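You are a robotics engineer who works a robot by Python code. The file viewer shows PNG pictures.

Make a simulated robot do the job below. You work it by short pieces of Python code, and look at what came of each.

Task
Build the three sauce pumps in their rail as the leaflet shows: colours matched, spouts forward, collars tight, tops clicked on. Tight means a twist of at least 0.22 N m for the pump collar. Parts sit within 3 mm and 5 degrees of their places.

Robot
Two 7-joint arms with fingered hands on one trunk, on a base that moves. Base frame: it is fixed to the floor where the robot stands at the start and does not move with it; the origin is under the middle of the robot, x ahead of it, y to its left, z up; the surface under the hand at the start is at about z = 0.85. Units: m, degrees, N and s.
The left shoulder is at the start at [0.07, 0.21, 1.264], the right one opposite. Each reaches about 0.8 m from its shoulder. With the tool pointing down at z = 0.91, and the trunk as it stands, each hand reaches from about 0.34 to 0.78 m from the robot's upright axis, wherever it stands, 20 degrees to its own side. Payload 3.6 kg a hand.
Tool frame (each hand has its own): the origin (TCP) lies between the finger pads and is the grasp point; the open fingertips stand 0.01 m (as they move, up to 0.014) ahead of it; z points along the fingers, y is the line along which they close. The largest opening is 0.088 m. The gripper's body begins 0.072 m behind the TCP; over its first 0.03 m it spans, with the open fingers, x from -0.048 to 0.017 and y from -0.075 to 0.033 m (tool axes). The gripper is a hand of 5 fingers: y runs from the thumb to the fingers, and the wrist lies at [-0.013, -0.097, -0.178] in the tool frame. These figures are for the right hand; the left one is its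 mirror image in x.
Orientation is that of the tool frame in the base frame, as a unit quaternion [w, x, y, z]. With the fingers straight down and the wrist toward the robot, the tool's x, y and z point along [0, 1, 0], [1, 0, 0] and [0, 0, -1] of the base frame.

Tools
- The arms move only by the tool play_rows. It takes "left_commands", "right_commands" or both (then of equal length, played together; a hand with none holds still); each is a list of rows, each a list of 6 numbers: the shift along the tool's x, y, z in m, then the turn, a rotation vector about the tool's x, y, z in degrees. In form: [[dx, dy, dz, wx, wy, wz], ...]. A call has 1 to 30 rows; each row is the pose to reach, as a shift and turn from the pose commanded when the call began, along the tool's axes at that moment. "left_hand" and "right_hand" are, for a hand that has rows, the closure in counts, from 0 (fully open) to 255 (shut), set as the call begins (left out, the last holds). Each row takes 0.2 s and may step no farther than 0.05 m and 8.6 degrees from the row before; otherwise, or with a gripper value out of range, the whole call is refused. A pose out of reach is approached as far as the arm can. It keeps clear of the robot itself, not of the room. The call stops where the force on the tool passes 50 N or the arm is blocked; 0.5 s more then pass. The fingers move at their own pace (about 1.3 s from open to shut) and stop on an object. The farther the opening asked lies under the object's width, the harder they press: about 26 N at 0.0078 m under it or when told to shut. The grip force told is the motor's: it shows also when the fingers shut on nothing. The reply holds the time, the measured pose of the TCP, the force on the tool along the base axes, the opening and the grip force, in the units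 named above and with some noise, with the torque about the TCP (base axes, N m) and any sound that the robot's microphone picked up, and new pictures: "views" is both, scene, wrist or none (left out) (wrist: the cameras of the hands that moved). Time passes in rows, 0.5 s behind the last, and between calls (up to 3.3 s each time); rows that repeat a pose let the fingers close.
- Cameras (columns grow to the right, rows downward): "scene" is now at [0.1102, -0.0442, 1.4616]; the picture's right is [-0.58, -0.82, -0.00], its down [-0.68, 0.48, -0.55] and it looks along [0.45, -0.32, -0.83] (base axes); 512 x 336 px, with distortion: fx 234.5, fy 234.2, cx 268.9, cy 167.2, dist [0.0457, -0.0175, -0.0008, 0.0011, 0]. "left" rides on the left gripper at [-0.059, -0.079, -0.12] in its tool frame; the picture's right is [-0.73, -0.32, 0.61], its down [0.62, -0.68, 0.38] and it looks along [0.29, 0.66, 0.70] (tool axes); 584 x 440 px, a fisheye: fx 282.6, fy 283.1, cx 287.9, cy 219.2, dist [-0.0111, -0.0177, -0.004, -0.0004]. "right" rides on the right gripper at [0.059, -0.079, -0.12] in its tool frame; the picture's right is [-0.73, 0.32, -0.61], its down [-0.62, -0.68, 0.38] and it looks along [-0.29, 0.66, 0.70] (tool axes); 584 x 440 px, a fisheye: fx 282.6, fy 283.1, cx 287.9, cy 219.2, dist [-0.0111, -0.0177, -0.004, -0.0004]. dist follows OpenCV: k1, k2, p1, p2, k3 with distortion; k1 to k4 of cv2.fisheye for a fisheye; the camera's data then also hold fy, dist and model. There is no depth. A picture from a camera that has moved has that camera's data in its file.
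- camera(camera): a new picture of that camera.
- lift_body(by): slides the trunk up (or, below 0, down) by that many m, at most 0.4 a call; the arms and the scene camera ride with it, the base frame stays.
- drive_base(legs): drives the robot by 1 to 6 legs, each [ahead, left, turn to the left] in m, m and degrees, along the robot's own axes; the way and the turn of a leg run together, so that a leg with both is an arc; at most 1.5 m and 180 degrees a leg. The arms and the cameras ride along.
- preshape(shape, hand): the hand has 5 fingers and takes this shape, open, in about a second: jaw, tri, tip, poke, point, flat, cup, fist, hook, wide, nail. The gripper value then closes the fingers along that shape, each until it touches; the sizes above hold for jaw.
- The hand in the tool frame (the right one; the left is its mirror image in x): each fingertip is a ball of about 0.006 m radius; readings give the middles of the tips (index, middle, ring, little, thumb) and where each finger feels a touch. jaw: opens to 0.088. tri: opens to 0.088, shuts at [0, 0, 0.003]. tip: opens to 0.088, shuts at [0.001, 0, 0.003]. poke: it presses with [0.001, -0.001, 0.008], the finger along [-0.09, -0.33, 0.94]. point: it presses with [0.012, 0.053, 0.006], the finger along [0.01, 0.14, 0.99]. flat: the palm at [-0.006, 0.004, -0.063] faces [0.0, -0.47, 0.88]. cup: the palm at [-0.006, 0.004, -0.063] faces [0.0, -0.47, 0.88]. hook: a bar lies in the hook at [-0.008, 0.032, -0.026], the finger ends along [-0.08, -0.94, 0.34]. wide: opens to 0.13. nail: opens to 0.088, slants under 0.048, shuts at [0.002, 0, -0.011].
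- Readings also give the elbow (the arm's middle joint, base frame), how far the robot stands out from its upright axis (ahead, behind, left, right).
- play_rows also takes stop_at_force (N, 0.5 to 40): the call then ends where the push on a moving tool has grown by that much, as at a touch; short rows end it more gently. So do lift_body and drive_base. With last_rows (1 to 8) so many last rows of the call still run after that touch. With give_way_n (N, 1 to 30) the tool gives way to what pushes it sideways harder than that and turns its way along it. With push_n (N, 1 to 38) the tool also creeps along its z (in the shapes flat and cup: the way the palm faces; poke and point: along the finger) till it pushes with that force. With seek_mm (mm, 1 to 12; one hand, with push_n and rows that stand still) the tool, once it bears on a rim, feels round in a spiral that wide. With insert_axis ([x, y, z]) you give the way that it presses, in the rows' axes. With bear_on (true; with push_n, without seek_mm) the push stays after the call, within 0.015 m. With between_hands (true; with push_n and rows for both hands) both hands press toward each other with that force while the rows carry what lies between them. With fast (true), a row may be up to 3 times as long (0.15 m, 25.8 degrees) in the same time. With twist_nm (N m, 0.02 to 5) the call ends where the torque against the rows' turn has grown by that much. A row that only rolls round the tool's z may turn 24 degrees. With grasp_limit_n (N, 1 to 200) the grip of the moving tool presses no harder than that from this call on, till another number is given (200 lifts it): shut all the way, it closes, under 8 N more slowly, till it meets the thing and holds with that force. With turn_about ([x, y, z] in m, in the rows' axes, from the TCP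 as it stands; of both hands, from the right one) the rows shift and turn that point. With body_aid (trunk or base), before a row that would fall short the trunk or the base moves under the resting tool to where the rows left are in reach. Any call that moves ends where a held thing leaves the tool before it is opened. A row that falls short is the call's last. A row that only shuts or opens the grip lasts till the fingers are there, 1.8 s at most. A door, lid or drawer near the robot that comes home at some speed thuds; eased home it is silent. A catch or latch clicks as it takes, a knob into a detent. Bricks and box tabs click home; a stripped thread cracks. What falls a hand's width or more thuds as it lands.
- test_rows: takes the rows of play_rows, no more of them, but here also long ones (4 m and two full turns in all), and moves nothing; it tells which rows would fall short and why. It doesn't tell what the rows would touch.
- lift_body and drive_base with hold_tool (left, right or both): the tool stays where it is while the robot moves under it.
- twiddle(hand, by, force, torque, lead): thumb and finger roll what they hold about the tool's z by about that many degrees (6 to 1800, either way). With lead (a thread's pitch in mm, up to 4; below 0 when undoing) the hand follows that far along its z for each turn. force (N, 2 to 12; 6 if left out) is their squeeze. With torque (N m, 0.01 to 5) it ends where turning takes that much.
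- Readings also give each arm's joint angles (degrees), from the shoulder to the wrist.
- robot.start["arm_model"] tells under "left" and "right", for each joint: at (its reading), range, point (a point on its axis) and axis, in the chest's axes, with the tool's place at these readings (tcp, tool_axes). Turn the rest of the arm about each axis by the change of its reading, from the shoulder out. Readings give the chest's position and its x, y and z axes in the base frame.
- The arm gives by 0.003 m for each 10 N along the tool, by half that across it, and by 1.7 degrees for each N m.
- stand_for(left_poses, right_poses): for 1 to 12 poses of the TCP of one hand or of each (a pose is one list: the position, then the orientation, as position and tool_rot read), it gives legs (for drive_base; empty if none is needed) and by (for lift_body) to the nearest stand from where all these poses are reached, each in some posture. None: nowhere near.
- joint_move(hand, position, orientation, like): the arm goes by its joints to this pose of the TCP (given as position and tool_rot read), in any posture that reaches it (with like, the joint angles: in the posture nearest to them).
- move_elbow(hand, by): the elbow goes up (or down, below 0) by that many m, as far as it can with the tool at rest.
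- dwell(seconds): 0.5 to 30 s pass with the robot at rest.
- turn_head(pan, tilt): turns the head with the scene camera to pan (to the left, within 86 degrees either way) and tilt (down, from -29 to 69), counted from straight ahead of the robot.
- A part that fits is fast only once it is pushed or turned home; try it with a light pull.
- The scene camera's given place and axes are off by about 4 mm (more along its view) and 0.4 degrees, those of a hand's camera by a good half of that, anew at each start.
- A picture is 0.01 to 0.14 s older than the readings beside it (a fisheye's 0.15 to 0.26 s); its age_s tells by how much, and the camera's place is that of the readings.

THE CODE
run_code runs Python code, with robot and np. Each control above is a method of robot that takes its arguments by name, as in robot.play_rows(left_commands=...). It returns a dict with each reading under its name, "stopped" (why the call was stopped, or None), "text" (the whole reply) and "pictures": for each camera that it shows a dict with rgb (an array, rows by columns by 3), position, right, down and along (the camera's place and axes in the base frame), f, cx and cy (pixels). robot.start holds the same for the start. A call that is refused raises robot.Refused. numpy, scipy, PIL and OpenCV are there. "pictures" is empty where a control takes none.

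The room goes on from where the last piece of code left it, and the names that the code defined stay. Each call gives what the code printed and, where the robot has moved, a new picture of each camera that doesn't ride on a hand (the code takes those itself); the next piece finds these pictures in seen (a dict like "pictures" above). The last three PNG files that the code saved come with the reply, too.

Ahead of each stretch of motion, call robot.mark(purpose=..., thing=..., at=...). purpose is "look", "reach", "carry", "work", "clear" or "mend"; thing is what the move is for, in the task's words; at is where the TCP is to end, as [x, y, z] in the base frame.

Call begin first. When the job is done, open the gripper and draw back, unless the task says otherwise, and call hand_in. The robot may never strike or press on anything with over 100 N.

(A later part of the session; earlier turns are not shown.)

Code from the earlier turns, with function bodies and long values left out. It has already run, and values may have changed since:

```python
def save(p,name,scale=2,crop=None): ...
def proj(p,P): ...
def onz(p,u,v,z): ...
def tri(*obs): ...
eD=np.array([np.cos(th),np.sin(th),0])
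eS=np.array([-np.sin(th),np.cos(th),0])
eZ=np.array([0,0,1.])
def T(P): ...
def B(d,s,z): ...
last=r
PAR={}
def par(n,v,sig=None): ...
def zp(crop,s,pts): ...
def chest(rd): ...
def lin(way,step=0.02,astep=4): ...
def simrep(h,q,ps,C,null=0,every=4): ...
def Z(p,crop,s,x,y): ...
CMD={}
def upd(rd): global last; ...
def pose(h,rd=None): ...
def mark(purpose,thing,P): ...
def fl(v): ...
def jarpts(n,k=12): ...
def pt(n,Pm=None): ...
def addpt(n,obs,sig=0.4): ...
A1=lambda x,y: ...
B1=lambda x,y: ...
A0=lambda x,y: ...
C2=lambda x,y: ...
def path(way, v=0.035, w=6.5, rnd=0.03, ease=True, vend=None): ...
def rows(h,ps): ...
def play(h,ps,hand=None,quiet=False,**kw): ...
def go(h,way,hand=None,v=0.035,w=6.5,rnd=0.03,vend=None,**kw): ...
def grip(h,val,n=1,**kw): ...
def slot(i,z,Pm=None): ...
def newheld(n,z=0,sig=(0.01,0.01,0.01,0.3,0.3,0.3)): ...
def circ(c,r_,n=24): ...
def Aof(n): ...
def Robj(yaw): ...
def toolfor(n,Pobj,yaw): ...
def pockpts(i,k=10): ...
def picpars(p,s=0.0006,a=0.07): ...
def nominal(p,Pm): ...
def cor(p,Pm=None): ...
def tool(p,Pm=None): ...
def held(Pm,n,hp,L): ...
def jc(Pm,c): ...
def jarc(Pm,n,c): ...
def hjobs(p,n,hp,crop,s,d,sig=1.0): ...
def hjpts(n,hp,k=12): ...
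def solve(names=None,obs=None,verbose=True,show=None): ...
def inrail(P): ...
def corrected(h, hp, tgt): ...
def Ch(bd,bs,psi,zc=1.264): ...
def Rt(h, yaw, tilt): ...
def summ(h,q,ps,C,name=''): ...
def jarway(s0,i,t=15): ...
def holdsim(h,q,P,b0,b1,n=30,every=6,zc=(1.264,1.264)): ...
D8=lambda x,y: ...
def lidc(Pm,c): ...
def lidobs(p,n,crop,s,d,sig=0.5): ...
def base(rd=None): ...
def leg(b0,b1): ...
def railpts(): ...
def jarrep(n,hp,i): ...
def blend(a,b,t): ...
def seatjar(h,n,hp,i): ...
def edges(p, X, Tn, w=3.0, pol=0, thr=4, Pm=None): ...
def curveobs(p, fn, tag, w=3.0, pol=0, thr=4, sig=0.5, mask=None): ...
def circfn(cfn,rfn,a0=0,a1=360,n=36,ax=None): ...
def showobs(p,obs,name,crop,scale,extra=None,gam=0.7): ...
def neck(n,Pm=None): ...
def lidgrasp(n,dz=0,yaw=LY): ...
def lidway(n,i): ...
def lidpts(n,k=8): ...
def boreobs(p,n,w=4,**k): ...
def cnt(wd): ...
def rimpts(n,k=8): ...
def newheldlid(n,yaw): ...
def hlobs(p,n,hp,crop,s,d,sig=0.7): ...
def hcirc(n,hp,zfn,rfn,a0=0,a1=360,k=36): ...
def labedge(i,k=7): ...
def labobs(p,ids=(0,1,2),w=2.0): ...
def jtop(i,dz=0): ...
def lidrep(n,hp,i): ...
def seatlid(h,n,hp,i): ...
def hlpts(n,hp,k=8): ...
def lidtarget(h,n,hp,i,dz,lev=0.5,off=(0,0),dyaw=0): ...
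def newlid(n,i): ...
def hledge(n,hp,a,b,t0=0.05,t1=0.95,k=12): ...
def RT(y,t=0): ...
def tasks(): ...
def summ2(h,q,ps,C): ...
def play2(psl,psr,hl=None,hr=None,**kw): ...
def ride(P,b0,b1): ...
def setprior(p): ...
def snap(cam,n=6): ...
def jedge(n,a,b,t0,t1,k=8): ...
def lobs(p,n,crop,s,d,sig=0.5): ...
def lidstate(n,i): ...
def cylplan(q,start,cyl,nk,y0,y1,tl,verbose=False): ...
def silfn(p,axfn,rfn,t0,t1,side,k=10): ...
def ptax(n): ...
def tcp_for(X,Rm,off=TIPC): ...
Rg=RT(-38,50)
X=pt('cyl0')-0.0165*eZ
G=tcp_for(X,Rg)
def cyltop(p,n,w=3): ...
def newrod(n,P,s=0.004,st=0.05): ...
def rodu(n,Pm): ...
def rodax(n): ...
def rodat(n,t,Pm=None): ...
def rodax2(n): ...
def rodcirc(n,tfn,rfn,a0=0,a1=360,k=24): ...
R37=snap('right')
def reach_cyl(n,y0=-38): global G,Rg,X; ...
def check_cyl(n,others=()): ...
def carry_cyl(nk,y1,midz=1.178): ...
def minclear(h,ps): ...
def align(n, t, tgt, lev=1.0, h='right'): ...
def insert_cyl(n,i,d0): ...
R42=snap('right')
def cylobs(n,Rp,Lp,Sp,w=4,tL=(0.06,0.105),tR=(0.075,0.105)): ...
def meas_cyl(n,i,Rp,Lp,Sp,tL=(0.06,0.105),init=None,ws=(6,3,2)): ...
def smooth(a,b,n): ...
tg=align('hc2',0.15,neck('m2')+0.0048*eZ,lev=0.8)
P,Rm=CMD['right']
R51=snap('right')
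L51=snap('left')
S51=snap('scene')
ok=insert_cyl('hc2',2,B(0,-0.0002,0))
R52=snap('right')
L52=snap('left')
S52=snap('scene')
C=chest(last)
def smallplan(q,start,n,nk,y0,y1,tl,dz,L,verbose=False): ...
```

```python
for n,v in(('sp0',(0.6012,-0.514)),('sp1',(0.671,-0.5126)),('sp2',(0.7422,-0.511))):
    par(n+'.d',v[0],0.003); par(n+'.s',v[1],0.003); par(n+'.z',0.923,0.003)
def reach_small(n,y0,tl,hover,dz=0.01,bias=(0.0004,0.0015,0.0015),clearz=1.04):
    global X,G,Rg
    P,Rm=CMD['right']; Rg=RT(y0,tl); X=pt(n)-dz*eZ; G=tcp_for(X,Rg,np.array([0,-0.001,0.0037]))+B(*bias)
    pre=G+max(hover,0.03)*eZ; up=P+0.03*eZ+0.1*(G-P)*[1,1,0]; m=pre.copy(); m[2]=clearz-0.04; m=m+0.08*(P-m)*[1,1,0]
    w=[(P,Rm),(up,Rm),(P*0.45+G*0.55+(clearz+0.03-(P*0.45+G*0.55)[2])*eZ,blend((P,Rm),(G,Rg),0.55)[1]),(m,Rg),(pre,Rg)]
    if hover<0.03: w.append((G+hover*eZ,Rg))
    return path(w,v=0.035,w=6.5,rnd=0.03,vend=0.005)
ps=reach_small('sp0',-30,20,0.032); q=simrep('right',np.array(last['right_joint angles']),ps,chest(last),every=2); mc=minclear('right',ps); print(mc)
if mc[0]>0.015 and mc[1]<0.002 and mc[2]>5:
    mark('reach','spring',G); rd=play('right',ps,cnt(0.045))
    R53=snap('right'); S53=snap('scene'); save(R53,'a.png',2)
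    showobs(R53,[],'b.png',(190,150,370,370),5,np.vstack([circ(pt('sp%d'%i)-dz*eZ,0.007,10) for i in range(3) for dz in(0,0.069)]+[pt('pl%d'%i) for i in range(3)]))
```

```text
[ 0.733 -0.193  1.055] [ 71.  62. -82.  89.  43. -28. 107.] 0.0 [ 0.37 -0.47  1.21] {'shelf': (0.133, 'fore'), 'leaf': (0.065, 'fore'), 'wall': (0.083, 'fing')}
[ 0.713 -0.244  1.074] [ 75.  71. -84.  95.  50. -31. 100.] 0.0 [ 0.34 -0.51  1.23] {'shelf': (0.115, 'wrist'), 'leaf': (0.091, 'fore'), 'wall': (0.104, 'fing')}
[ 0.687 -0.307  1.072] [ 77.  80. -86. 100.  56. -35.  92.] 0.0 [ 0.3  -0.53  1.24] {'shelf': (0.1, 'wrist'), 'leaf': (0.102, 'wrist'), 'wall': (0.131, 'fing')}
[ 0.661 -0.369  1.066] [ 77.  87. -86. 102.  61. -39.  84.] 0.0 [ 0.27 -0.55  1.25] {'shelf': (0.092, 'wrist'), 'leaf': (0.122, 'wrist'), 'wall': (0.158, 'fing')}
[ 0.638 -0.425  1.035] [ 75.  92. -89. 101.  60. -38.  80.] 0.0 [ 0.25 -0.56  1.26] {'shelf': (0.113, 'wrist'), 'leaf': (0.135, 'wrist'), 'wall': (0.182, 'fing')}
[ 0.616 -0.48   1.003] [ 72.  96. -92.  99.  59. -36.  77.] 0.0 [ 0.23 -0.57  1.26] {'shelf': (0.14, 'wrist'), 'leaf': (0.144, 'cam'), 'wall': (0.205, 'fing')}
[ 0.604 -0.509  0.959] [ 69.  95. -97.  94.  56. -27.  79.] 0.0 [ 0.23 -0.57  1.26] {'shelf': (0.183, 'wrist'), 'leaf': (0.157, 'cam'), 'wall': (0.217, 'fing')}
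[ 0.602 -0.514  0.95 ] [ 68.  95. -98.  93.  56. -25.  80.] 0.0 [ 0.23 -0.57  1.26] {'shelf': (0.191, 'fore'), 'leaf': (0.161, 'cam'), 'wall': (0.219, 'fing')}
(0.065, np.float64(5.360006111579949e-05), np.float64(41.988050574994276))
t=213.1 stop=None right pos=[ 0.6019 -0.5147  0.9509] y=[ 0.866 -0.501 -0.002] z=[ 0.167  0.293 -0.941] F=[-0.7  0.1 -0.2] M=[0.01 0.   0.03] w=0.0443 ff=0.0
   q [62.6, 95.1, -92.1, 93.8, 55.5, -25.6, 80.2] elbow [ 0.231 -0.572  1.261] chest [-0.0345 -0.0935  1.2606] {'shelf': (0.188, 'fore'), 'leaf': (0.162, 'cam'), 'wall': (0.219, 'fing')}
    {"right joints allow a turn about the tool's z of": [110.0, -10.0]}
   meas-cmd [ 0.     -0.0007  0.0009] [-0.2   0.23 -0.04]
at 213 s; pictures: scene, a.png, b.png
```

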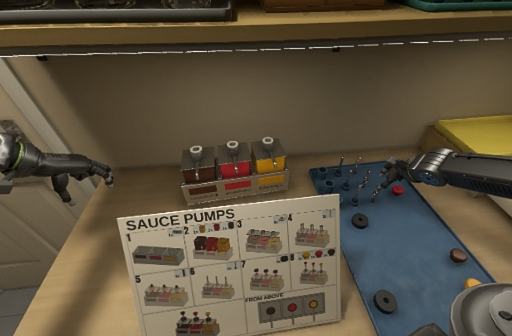

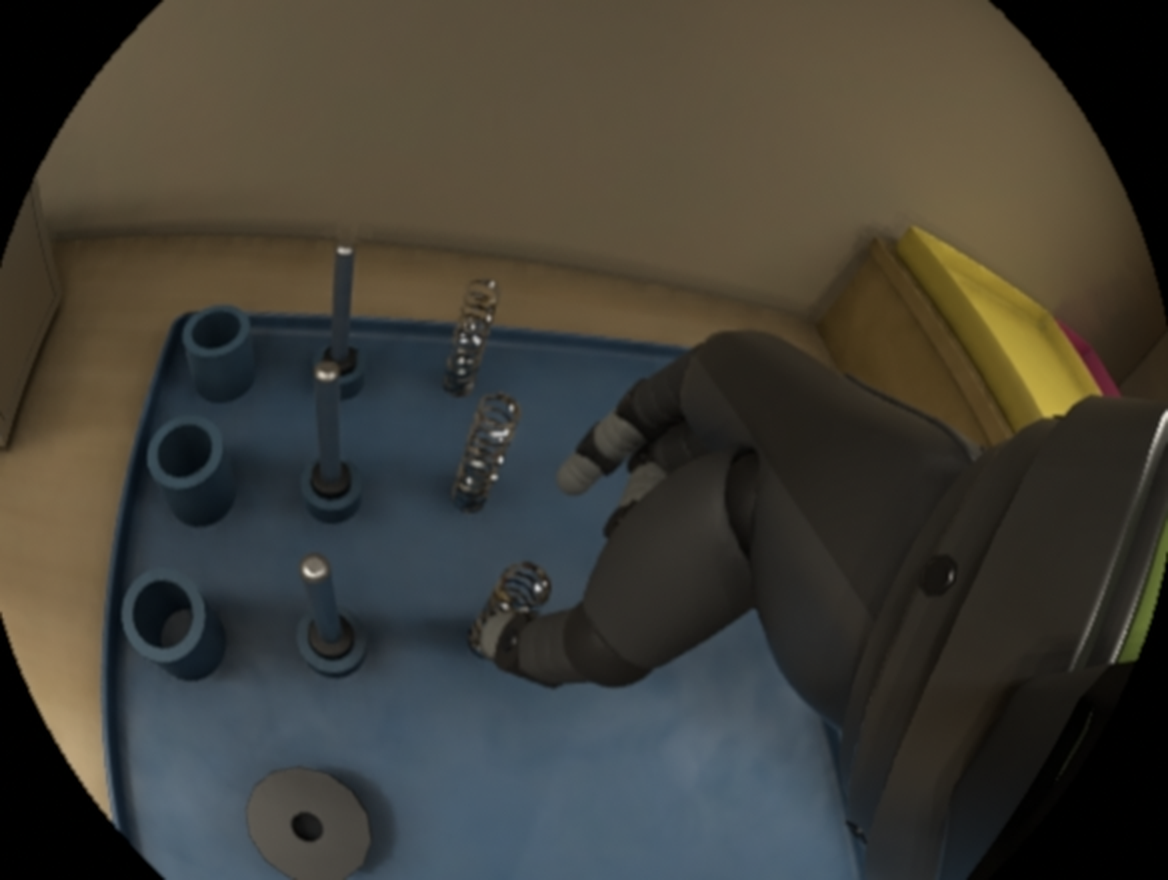

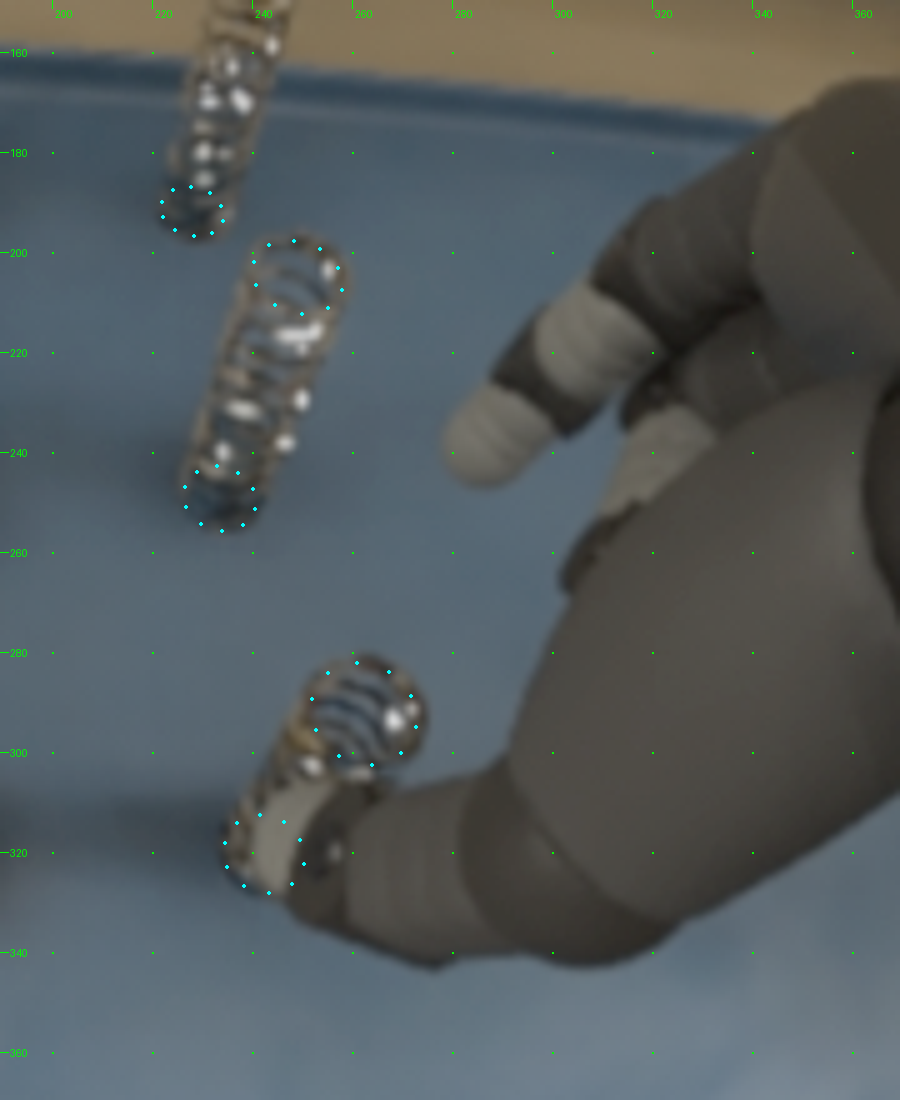

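```python
PIN=np.array([0.0005,-0.001,0.0033])
X=pt('sp0')-0.010*eZ; G=tcp_for(X,Rg,PIN); tg=corrected('right',R53,(G,Rg)); print(T(tg[0]-G))
rd=go('right',[tg],cnt(0.036),v=0.016,vend=0.003)
R54=snap('right')
P,Rm=tool(R54); miss=X-P-Rm@PIN; print('miss',T(miss),'along y',(miss@Rm[:,1]).round(4),'across',(miss@np.cross(Rm[:,1],eZ)).round(4)); print(rd['right_fingertips'])
showobs(R54,[],'a.png',(190,150,370,370),5,np.vstack([circ(pt('sp%d'%i)-dz*eZ,0.008,12) for i in range(3) for dz in(0,0.069)]))
showobs(R53,[],'b.png',(135,110,205,350),4,np.vstack([pt('pl%d'%i) for i in range(3)]+[circ(pt('pl%d'%i)-0.07*eZ,0.009,12) for i in range(3)]))
```

```text
[-0.0003 -0.0004 -0.0004]
t=214.4 stop=None right pos=[ 0.598  -0.5158  0.916 ] y=[ 0.868 -0.497  0.001] z=[ 0.171  0.297 -0.939] F=[ 0.7  0.3 -0.2] M=[-0.01  0.01  0.01] w=0.0349 ff=0.1
   q [59.8, 92.2, -95.4, 90.5, 46.7, -20.3, 89.9] elbow [ 0.241 -0.569  1.249] chest [-0.0346 -0.0935  1.2606] {'shelf': (0.208, 'fore'), 'leaf': (0.168, 'cam'), 'wall': (0.223, 'fing')}
    {"right joints allow a turn about the tool's z of": [120.0, -10.0]}
   meas-cmd [-0.003   0.0005  0.0005] [-0.1   0.23  0.19]
miss [ 0.0025  0.0002 -0.0008] along y 0.0021 across -0.0014
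[[0.0005, 0.0233, 0.0025], [-0.007, -0.003, -0.0403], [-0.0219, -0.0059, -0.0458], [-0.0315, -0.006, -0.0523], [-0.0005, -0.0239, 0.003]]
at 214 s; pictures: scene, a.png, b.png
```

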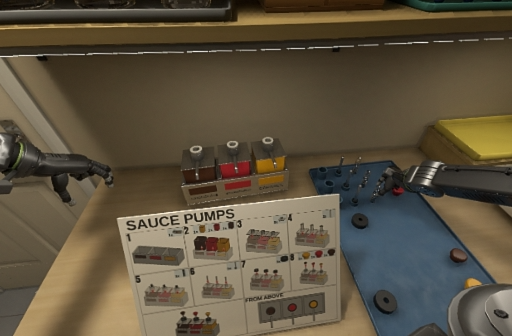

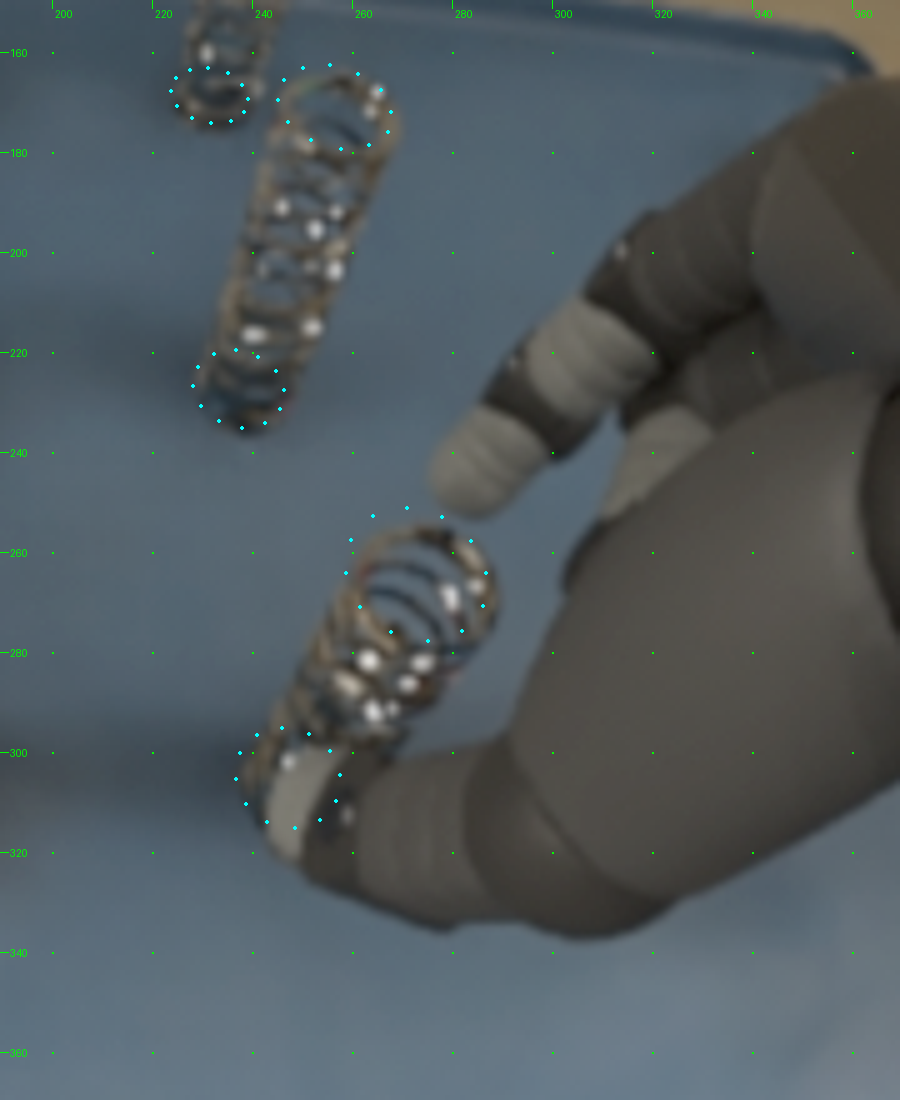

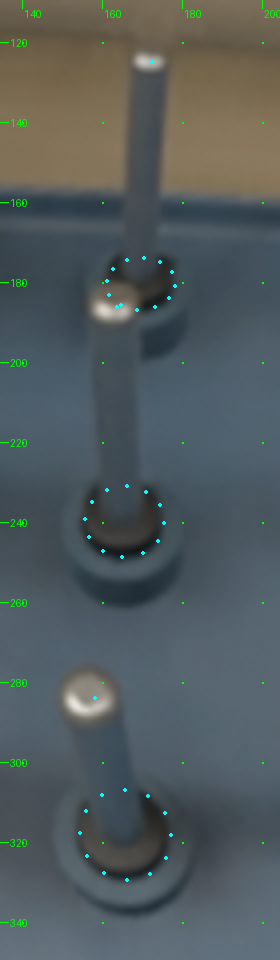

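```python
P,Rm=tool(R54); u,v=zp((190,150),5,[(427,595)])[0]
for z in(0.921,0.923,0.925):
    Xt=onz(cor(R54),u,v,z); miss=Xt-0.010*eZ-P-Rm@PIN; print(z,T(Xt),'along y',(miss@Rm[:,1]).round(4),'across',(miss@np.cross(Rm[:,1],eZ)).round(4))
X1,e=tri((cor(R54),u,v),Z(cor(R53),(190,150),5,366,716)); print(T(X1),e)
X1,e=tri(Z(cor(R54),(190,150),5,338,112),Z(cor(R53),(190,150),5,298,277)); print(T(X1),e)
print(T(pose('right')[0]),T(P))
```

```text
0.921 [ 0.5995 -0.5155  0.921 ] along y 0.0014 across 0.0007
0.923 [ 0.5985 -0.5147  0.923 ] along y 0.0002 across 0.0005
0.925 [ 0.5976 -0.5139  0.925 ] along y -0.001 across 0.0003
[ 0.6053 -0.5191  0.9096] [0.8, 0.8]
[ 0.6741 -0.5141  0.9189] [0.3, 0.3]
[ 0.598  -0.5158  0.916 ] [ 0.5987 -0.5161  0.9167]
at 214 s; pictures: none, as the robot has not moved
```

```python
rd=grip('right',255,5,grasp_limit_n=6); print(rd['right_fingertips'])
R55=snap('right'); save(R55,'a.png',5,(190,200,370,370))
```

```text
t=217.3 stop=None right pos=[ 0.5981 -0.5157  0.9159] y=[ 0.868 -0.497  0.002] z=[ 0.171  0.294 -0.94 ] F=[-0.   0.5  0.5] M=[-0.01  0.02  0.03] w=0.0139 ff=6.2
   q [59.8, 92.2, -95.4, 90.5, 46.7, -20.4, 89.8] elbow [ 0.241 -0.569  1.249] chest [-0.0345 -0.0936  1.2606] {'shelf': (0.208, 'fore'), 'leaf': (0.167, 'cam'), 'wall': (0.223, 'fing')}
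    {'left_mean force': [-0.1, 0.02, -0.03], 'right_mean force': [-0.03, -0.04, -0.05], 'right_touch': [[-0.0003, 0.0072, 0.0024], None, None, None, [0.0014, -0.0077, 0.0027]], "right joints allow a turn about the tool's z of": [120.0, -10.0]}
   meas-cmd [-0.0029  0.0005  0.0004] [-0.26  0.24  0.18]
[[0.0003, 0.0115, 0.0026], [-0.0071, -0.0013, -0.0487], [-0.0207, -0.0054, -0.054], [-0.0311, -0.0052, -0.059], [0.0005, -0.0129, 0.0018]]
at 217 s; pictures: scene, a.png
```

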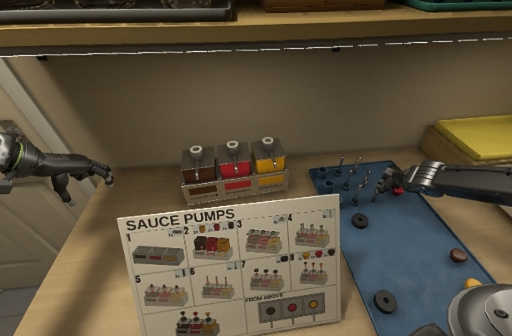

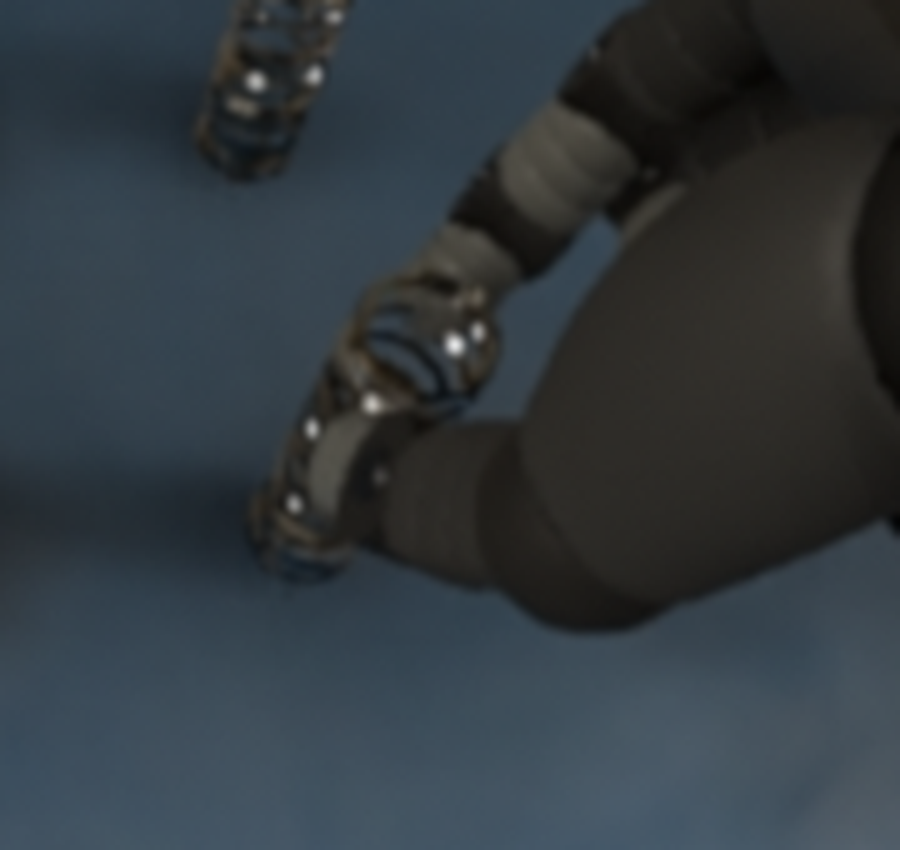

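```python
def fl_(i,dz=0): return neck('m%d'%i)+(0.003+dz)*eZ
def carry_small(i,y1,tl,below,gap=0.010,off=PIN,bias=(0,0.0012,0),v=0.035,extra=0.004):
    P,Rm=CMD['right']; Rn=RT(y1,tl); top=tcp_for(fl_(i,below+gap),Rn,off)+B(*bias)
    k=(-0.30-T(P)[1])/(T(top)[1]-T(P)[1]); mid=P+(top-P)*k; mid[2]=top[2]+extra
    pre=top+0.12*(P-top)*[1,1,0]+extra*eZ
    ps=path([(P,Rm),(P+0.025*eZ,Rm)],v=0.010,vend=0.010)
    return ps+path([(P+0.025*eZ,Rm),(P+0.11*eZ,Rm),(mid,blend((P,Rm),(top,Rn),k)[1]),(pre,blend((P,Rm),(top,Rn),0.9)[1]),(top,Rn)],v=v,w=6,rnd=0.04,vend=0.004)
ps=carry_small(0,10,20,0.059); q=simrep('right',np.array(last['right_joint angles']),ps,chest(last),every=2); mc=minclear('right',ps); print(mc)
if mc[0]>0.015 and mc[1]<0.002 and mc[2]>5:
    mark('carry','spring',fl_(0,0.012)); rd=play('right',ps); print(rd['right_fingertips'])
    R56=snap('right'); L56=snap('left'); S56=snap('scene')
    save(R56,'a.png',5,(190,220,370,400)); save(L56,'b.png',7,(180,40,300,150)); save(S56,'c.png',12,(170,100,230,170))
```

```text
[ 0.601 -0.516  0.919] [ 60.  92. -95.  90.  48. -20.  88.] 0.0 [ 0.24 -0.56  1.25] {'shelf': (0.207, 'fore'), 'leaf': (0.168, 'cam'), 'wall': (0.22, 'fing')}
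[ 0.601 -0.516  0.932] [ 61.  93. -94.  91.  52. -22.  85.] 0.0 [ 0.24 -0.57  1.25] {'shelf': (0.201, 'fore'), 'leaf': (0.165, 'cam'), 'wall': (0.22, 'fing')}
[ 0.601 -0.516  0.956] [ 62.  96. -91.  93.  57. -25.  79.] 0.0 [ 0.23 -0.57  1.26] {'shelf': (0.188, 'fore'), 'leaf': (0.162, 'cam'), 'wall': (0.22, 'fing')}
[ 0.602 -0.512  1.014] [ 65. 100. -85.  98.  66. -33.  69.] 0.0 [ 0.21 -0.57  1.27] {'shelf': (0.131, 'wrist'), 'leaf': (0.164, 'cam'), 'wall': (0.219, 'fing')}
[ 0.613 -0.464  1.047] [ 68.  98. -80. 103.  65. -42.  70.] 0.0 [ 0.22 -0.57  1.27] {'shelf': (0.096, 'wrist'), 'leaf': (0.144, 'cam'), 'wall': (0.206, 'fing')}
[ 0.626 -0.403  1.072] [ 71.  92. -76. 106.  64. -50.  71.] 0.0 [ 0.25 -0.56  1.26] {'shelf': (0.068, 'wrist'), 'leaf': (0.133, 'cam'), 'wall': (0.19, 'fing')}
[ 0.64  -0.343  1.097] [ 74.  84. -73. 106.  64. -57.  71.] 0.0 [ 0.28 -0.55  1.25] {'shelf': (0.042, 'wrist'), 'leaf': (0.129, 'wrist'), 'wall': (0.173, 'fing')}
[ 0.654 -0.281  1.114] [ 76.  75. -71. 104.  63. -63.  71.] 0.0 [ 0.32 -0.52  1.25] {'shelf': (0.025, 'wrist'), 'leaf': (0.133, 'wrist'), 'wall': (0.157, 'fing')}
[ 0.668 -0.215  1.114] [ 78.  65. -72. 100.  61. -65.  71.] 0.0 [ 0.36 -0.48  1.24] {'shelf': (0.024, 'wrist'), 'leaf': (0.115, 'fore'), 'wall': (0.14, 'fing')}
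[ 0.683 -0.15   1.114] [ 80.  55. -72.  94.  60. -65.  69.] 0.0 [ 0.39 -0.44  1.23] {'shelf': (0.025, 'wrist'), 'leaf': (0.099, 'fore'), 'wall': (0.123, 'fing')}
[ 0.698 -0.085  1.114] [ 81.  44. -73.  84.  60. -64.  65.] 0.0 [ 0.42 -0.39  1.23] {'shelf': (0.03, 'wrist'), 'leaf': (0.082, 'fore'), 'wall': (0.107, 'fing')}
[ 0.712 -0.02   1.114] [ 83.  32. -74.  71.  62. -62.  59.] 0.0 [ 0.44 -0.32  1.23] {'shelf': (0.04, 'wrist'), 'leaf': (0.064, 'upper'), 'wall': (0.091, 'fing')}
[0.723 0.031 1.111] [ 84.  22. -74.  58.  64. -59.  53.] 0.0 [ 0.44 -0.27  1.24] {'shelf': (0.043, 'wrist'), 'leaf': (0.063, 'upper'), 'wall': (0.079, 'fing')}
[0.725 0.04  1.11 ] [ 84.  20. -74.  55.  64. -59.  51.] 0.0 [ 0.44 -0.26  1.24] {'shelf': (0.044, 'wrist'), 'leaf': (0.064, 'upper'), 'wall': (0.077, 'fing')}
(0.024, np.float64(5.455131435795999e-05), np.float64(15.866507119897221))
t=223.8 stop=None right pos=[0.7279 0.0372 1.1093] y=[ 0.984  0.177 -0.005] z=[-0.065  0.335 -0.94 ] F=[ 0.3  0.6 -0.7] M=[ 0.02 -0.02  0.04] w=0.0137 ff=5.8
   q [85.4, 20.2, -76.9, 55.4, 66.3, -57.8, 51.7] elbow [ 0.438 -0.264  1.247] chest [-0.0341 -0.0924  1.2619] {'shelf': (0.043, 'wrist'), 'leaf': (0.07, 'upper'), 'wall': (0.074, 'fing')}
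    {'right_touch': [[0.0001, 0.0088, 0.0032], None, None, None, [0.0007, -0.0079, 0.0022]], "right joints allow a turn about the tool's z of": [40.0, -50.0]}
   meas-cmd [ 0.0025 -0.0028 -0.001 ] [-0.08  0.27  0.19]
[[0.0003, 0.0115, 0.0026], [-0.0071, -0.0013, -0.0487], [-0.0212, -0.0036, -0.0548], [-0.0311, -0.0052, -0.059], [-0.0008, -0.0121, 0.0015]]
at 224 s; pictures: scene, a.png, b.png, c.png
```

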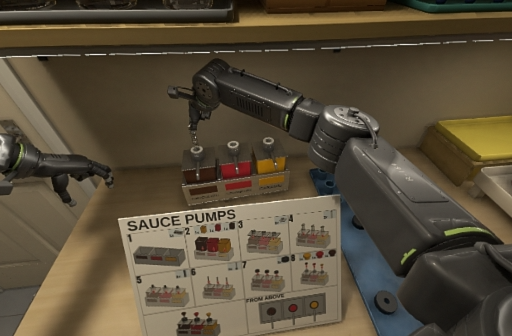

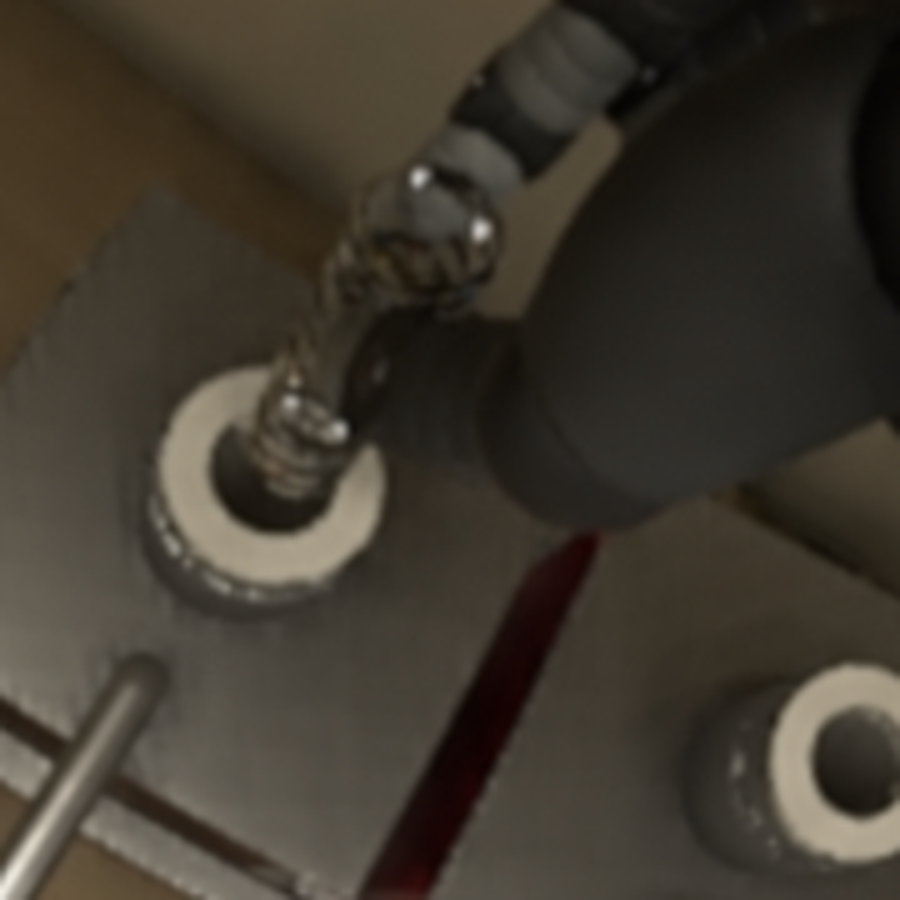

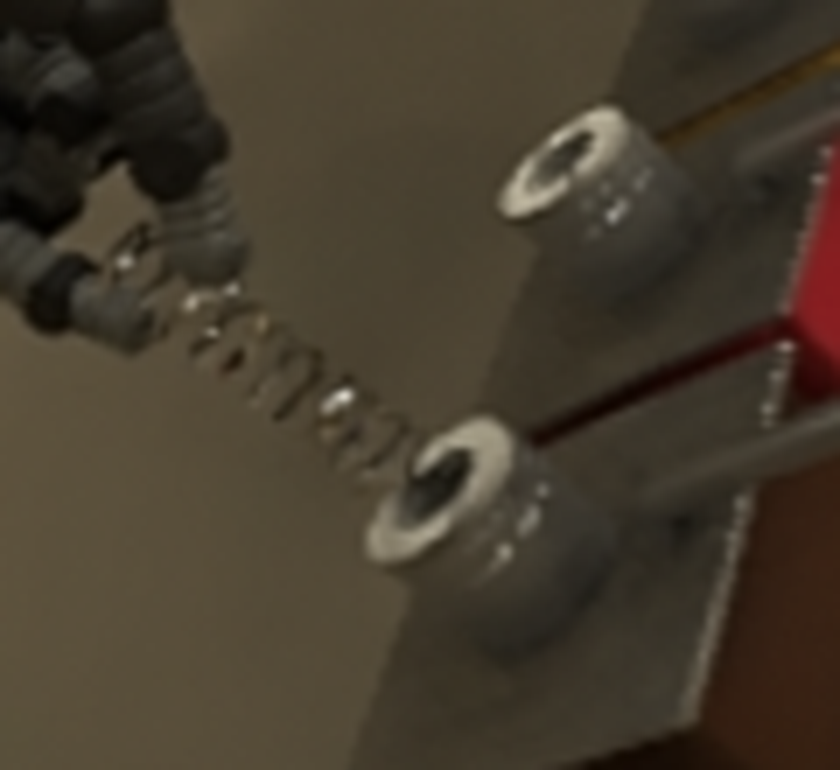

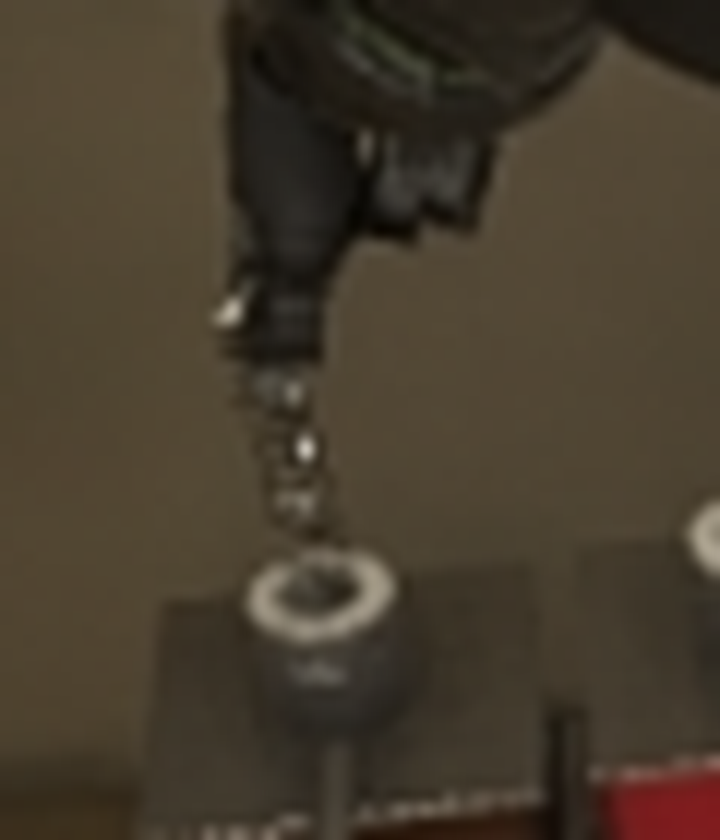

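```python
for i in range(3):
    for k,v in zip('dsz',T(fl_(i))): par('c%d.%s'%(i,k),v,0.0015)
def cobs(p,i,w=3,a=(0,360),outer=True,oa=(0,360)):
    n='c%d'%i; ob=[curveobs(p,circfn(lambda Pm:pt(n,Pm),lambda Pm:Pm['cyl.ri'],*a,n=20),n+'in',w=w,pol=-1,thr=10)]
    if outer: ob.append(curveobs(p,circfn(lambda Pm:pt(n,Pm),lambda Pm:Pm['cyl.rf'],*oa,n=20),n+'out',w=w,pol=1,thr=10))
    return [o for o in ob if len(o[2])]
ob=[]; pics=[R37,R42,R52,R56,L56,S56,S53,L52]
for it in range(2):
    ob=cobs(R37,0,4)+cobs(R42,1,4,(0,180),oa=(0,180))+cobs(R52,2,4)+cobs(R56,0,3,(60,260),oa=(30,260))+cobs(R56,1,3)
    for p in(L56,L52): 
        for i in (0,1): ob+=cobs(p,i,1.5)
        ob+=labobs(p)
    for p in(S56,S53):
        for i in range(3): ob+=cobs(p,i,1.2)
        ob+=labobs(p)
    solve(['c%d.%s'%(i,k) for i in range(3) for k in 'dsz']+sum([picpars(p) for p in pics],[]),ob,verbose=it==1)
for i in range(3): print(T(pt('c%d'%i)-fl_(i)))
P,Rm=tool(R56); ns=newrod('hs0',P+Rm@np.array([0.0005,0,0.003])+0.009*eZ)
def sprpts(n,L=0.068): return np.vstack([rodcirc(n,lambda Pm:t,lambda Pm:0.008,k=14)(PAR)[0] for t in(0,L)])
ex=np.vstack([sprpts('hs0'),circ(pt('c0'),0.01)])
showobs(R56,ob,'a.png',(210,235,310,355),8,ex); showobs(L56,ob,'b.png',(185,60,265,130),11,ex); showobs(S56,ob,'c.png',(180,115,215,160),18,ex)
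print(T(rodat('hs0',0.068)-pt('c0')))
```

```text
R_84:c0out=1.19 S_130:lab2=0.49
c0.d=0.7234(0.2); c0.s=0.0398(0.2); c0.z=1.0384(0.2); c1.d=0.7353(0.3); c1.s=-0.0690(0.2); c1.z=1.0379(0.2); c2.d=0.7397(0.6); c2.s=-0.1793(0.3); c2.z=1.0390(0.5)
[-0.0007 -0.0003  0.    ]
[ 0.0003 -0.0004 -0.0006]
[-0.0008  0.0001  0.0006]
[0.0043 0.0004 0.0085]
at 224 s; pictures: a.png, b.png, c.png
```

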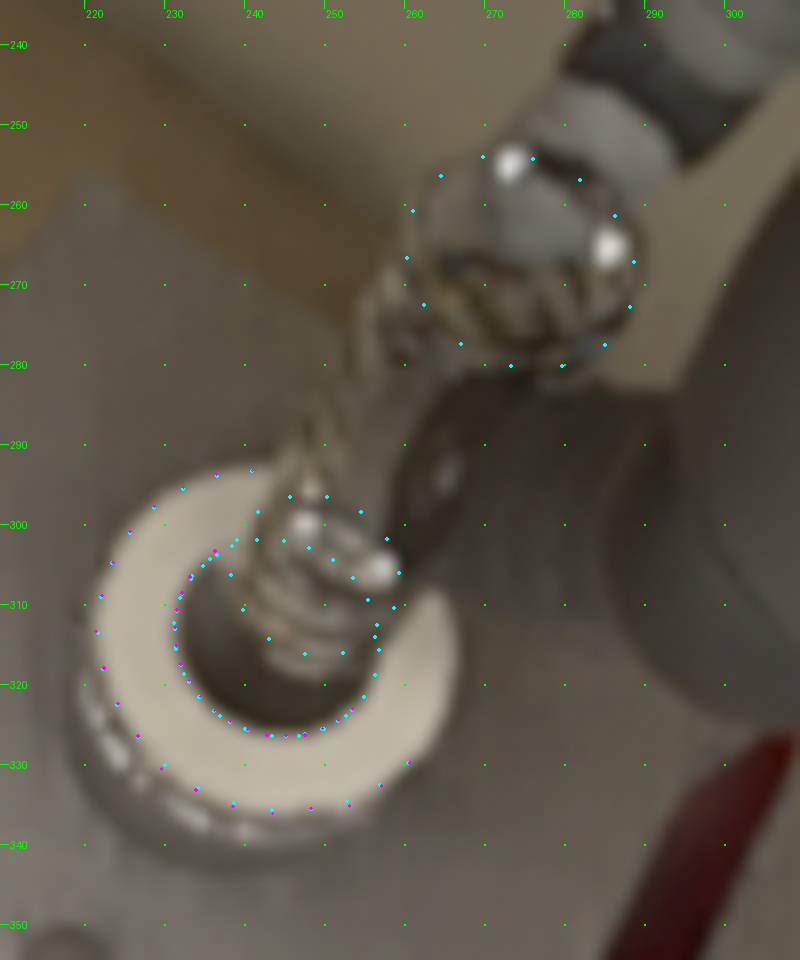

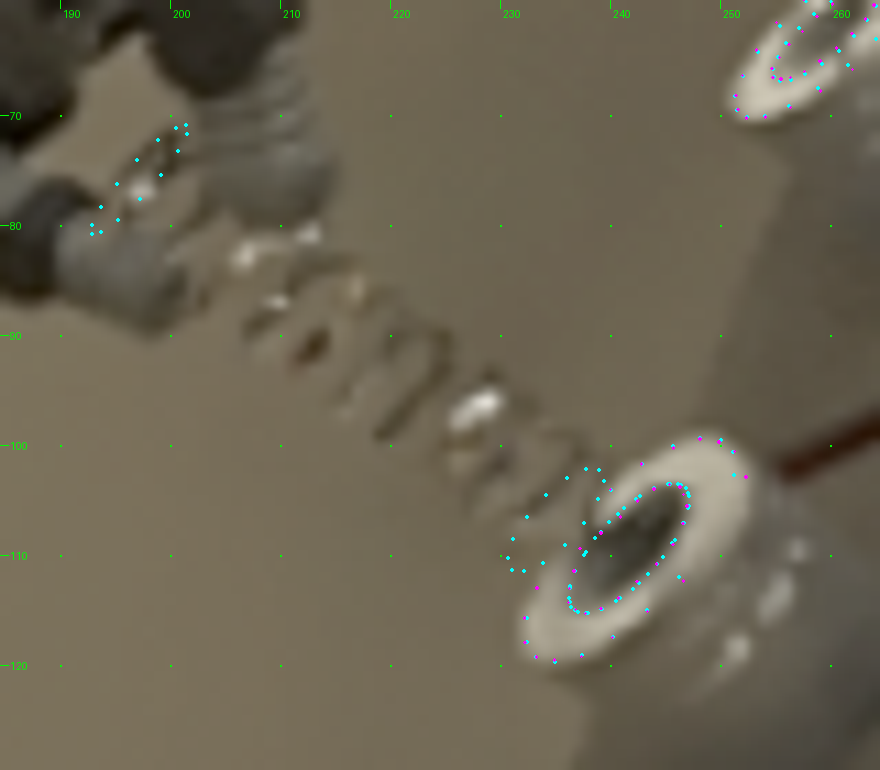

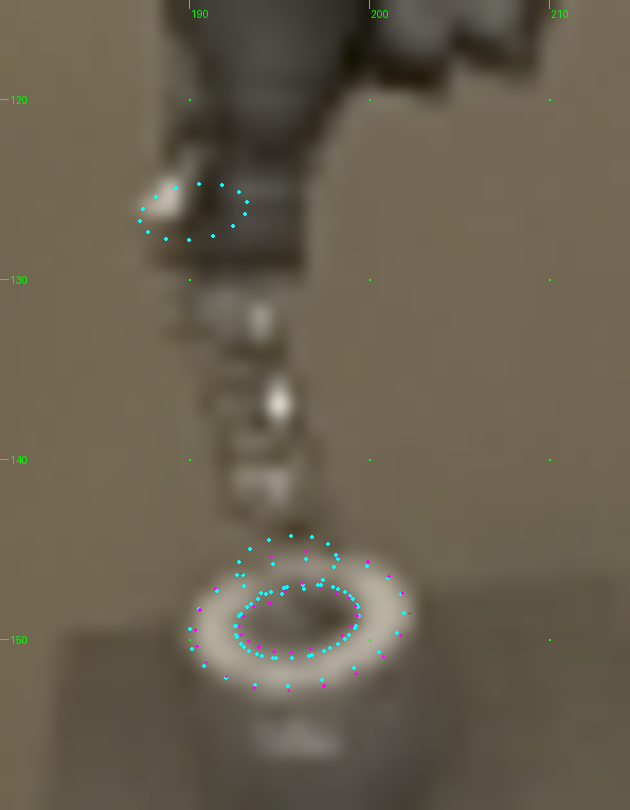

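```python
SL=0.068
def axobs(p,n,t,uv,sig=0.7):
    # the picked pixel lies on the rod's axis near t
    a=proj(cor(p),np.array([rodat(n,t),rodat(n,t+0.005)])); d=a[1]-a[0]; d/=np.linalg.norm(d)
    return (p,lambda Pm:rodat(n,t,Pm),np.array([uv],float),np.array([[d[1],-d[0]]]),sig,'ax')
def ptobs(p,n,t,uv,sig=0.7): return (p,lambda Pm:rodat(n,t,Pm),np.array([uv],float),None,sig,'pt')
ob=[ptobs(R56,'hs0',0,(275.3,267)),ptobs(R56,'hs0',SL,(249,308.8)),axobs(L56,'hs0',0.04,(222,95)),axobs(L56,'hs0',0.06,(233,104),1.0),axobs(L56,'hs0',0.0,(197,75.5),1.0),axobs(S56,'hs0',0.058,(195,142.5),0.5)]
solve(ns,ob); print('top',T(pt('hs0')-pt('c0')),'bottom',T(rodat('hs0',SL)-pt('c0')))
```

```text
R_128:pt=0.06 R_128:pt=0.11 L_129:ax=0.06 L_129:ax=0.35 L_129:ax=0.19 S_130:ax=0.21
hs0.d=0.7281(1.1); hs0.s=0.0400(0.4); hs0.z=1.1147(1.8); hs0.td=-0.0256(11.7); hs0.ts=-0.0124(8.8)
top [0.0046 0.0002 0.0762] bottom [ 0.0029 -0.0007  0.0083]
at 224 s; pictures: none, as the robot has not moved
```

```python
tg=align('hs0',SL,pt('c0')+0.003*eZ+0.0003*eD-0.0003*eS,lev=0.0); P,Rm=CMD['right']; print(T(tg[0]-P))
hpA=R56
def carried(n,n2,hp0,hp1):
    # pose of rod n (seen with hand picture hp0) after the hand moved to hp1
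    P0,R0_=tool(hp0); P1,R1=tool(hp1); M=R1@R0_.T; ns=newrod(n2,P1+M@(pt(n)-P0)); u=T(M@rodu(n,PAR)); PAR[n2+'.td']=u[0]/-u[2]; PAR[n2+'.ts']=u[1]/-u[2]; return ns
def sprcheck(i,n,n2,hp0):
    Rp=snap('right'); Lp=snap('left')
    for it in range(2):
        ob=cobs(Rp,i,3,(80,250),oa=(40,250))+cobs(Lp,i,1.5,(20,200),oa=(20,200))+labobs(Lp)
        solve(picpars(Rp)+picpars(Lp),ob,verbose=False)
    carried(n,n2,hp0,Rp); c=pt('c%d'%i); ex=np.vstack([sprpts(n2),circ(c,0.01)]); print('bottom',T(rodat(n2,SL)-c))
    def box(p,m): uv=proj(cor(p),ex); a=np.maximum(uv.min(0)-m,0); b=uv.max(0)+m; return tuple(int(x) for x in(*a,*b))
    showobs(Rp,ob,'a.png',box(Rp,22),8,ex); showobs(Lp,ob,'b.png',box(Lp,12),11,ex); return Rp,Lp
rd=play('right',smooth((P,Rm),tg,4)); R57,L57=sprcheck(0,'hs0','hs0b',R56)
```

```text
[-0.0026  0.0004 -0.0053]
t=224.9 stop=None right pos=[0.7241 0.0388 1.1044] y=[ 0.984  0.177 -0.005] z=[-0.065  0.335 -0.94 ] F=[ 0.1 -0.6 -0.4] M=[0.02 0.02 0.01] w=0.0137 ff=5.8
   q [84.9, 20.6, -77.1, 56.7, 65.6, -57.6, 52.8] elbow [ 0.439 -0.267  1.245] chest [-0.0342 -0.0924  1.2619] {'shelf': (0.048, 'wrist'), 'leaf': (0.068, 'upper'), 'wall': (0.078, 'fing')}
    {'right_touch': [[0.0002, 0.0089, 0.0029], None, None, None, [0.0007, -0.0082, 0.0018]], "right joints allow a turn about the tool's z of": [40.0, -50.0]}
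   meas-cmd [ 0.0012 -0.0015 -0.0007] [-0.08  0.27  0.19]
bottom [ 0.0001 -0.0003  0.0048]
at 225 s; pictures: scene, a.png, b.png
```

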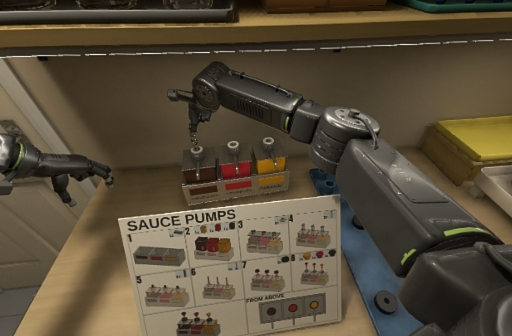

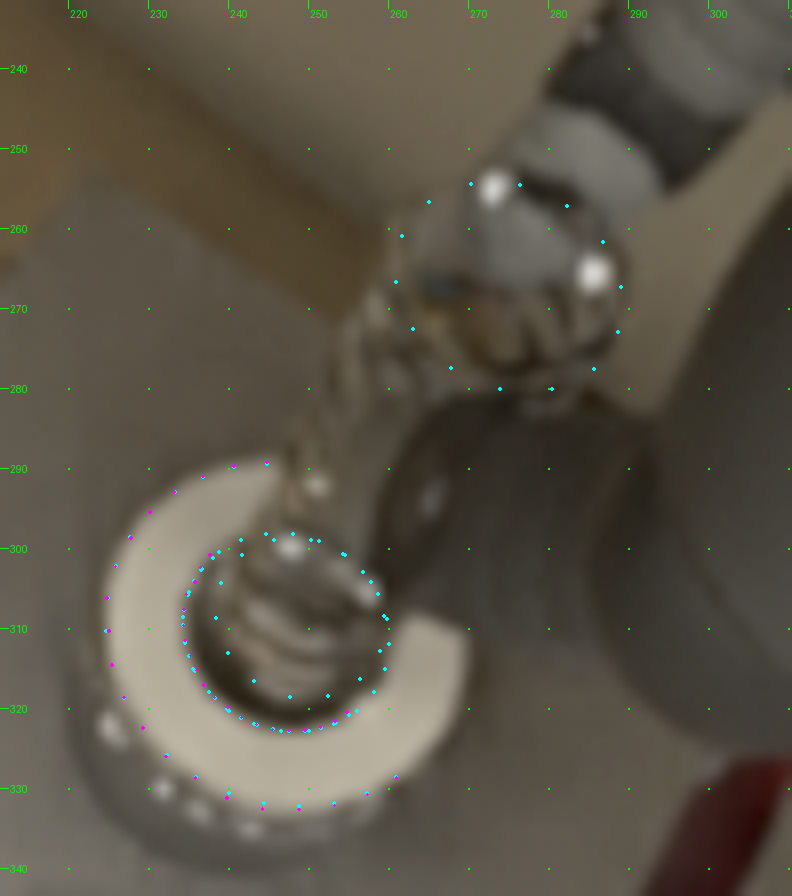

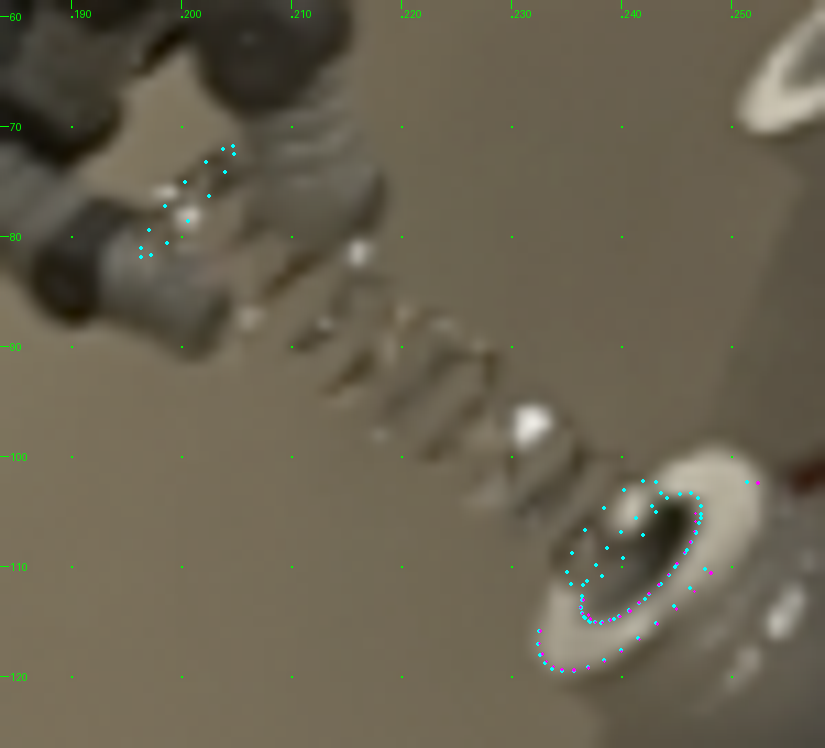

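```python
def insert_small(n,i,L,d0=np.zeros(3),zend=1.0515,f=2.5):
    P,Rm=CMD['right']; N=pt('c%d'%i); gap=(rodat(n,L)-N)[2]; off=(rodat(n,0.012)-N)*[1,1,0]
    ks=list(np.arange(0.0015,gap-0.002,0.003))+list(gap+np.array([-0.001,0.001,0.003,0.006,0.010,0.014]))
    ps=[(P+d0*min(1,0.6+k/0.0075)-k*eZ,Rm) for k in ks]
    z0=pose('right')[0][2]
    rd=play('right',ps,stop_at_force=f)
    if rd['stopped'] or abs(rd['right_wrist_force'][2])>2.2: return False
    E=P-off-(z0-zend)*eZ
    rd=go('right',[(E,Rm)],v=0.012,vend=0.004)
    return not(rd['stopped'] or abs(rd['right_wrist_force'][2])>2.5)
ok=insert_small('hs0b',0,SL)
R58=snap('right'); save(R58,'a.png',5,(190,220,370,400))
if ok:
    mark('clear','spring',CMD['right'][0]); rd=grip('right',cnt(0.04),2)
    R59=snap('right'); L59=snap('left'); save(R59,'b.png',5,(190,220,370,400)); save(L59,'c.png',7,(180,40,300,150))
```

```text
t=226.7 stop=stopped in row 7 (right hand): the force on the tool changed by as much as was asked; the commanded pose now lies on the row's line, as far along as the tool got right pos=[0.7232 0.038  1.0978] y=[ 0.984  0.177 -0.005] z=[-0.065  0.335 -0.94 ] F=[ 0.2 -0.   0.8] M=[ 0.01  0.05 -0.02] w=0.0134 ff=6.2
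   q [85.2, 20.9, -79.2, 56.9, 66.6, -56.2, 53.5] elbow [ 0.439 -0.267  1.241] chest [-0.0334 -0.0935  1.2633] {'shelf': (0.053, 'wrist'), 'leaf': (0.07, 'upper'), 'wall': (0.079, 'fing')}
    {'right_touch': [[0.0001, 0.0091, 0.0027], None, None, None, [-0.0005, -0.0068, 0.0021]], "right joints allow a turn about the tool's z of": [40.0, -50.0], 'stopped in row 7 (right hand)': "the force on the tool changed by as much as was asked; the commanded pose now lies on the row's line, as far along as the tool got"}
   meas-cmd [0. 0. 0.] [0. 0. 0.]
at 227 s; pictures: scene, a.png
```

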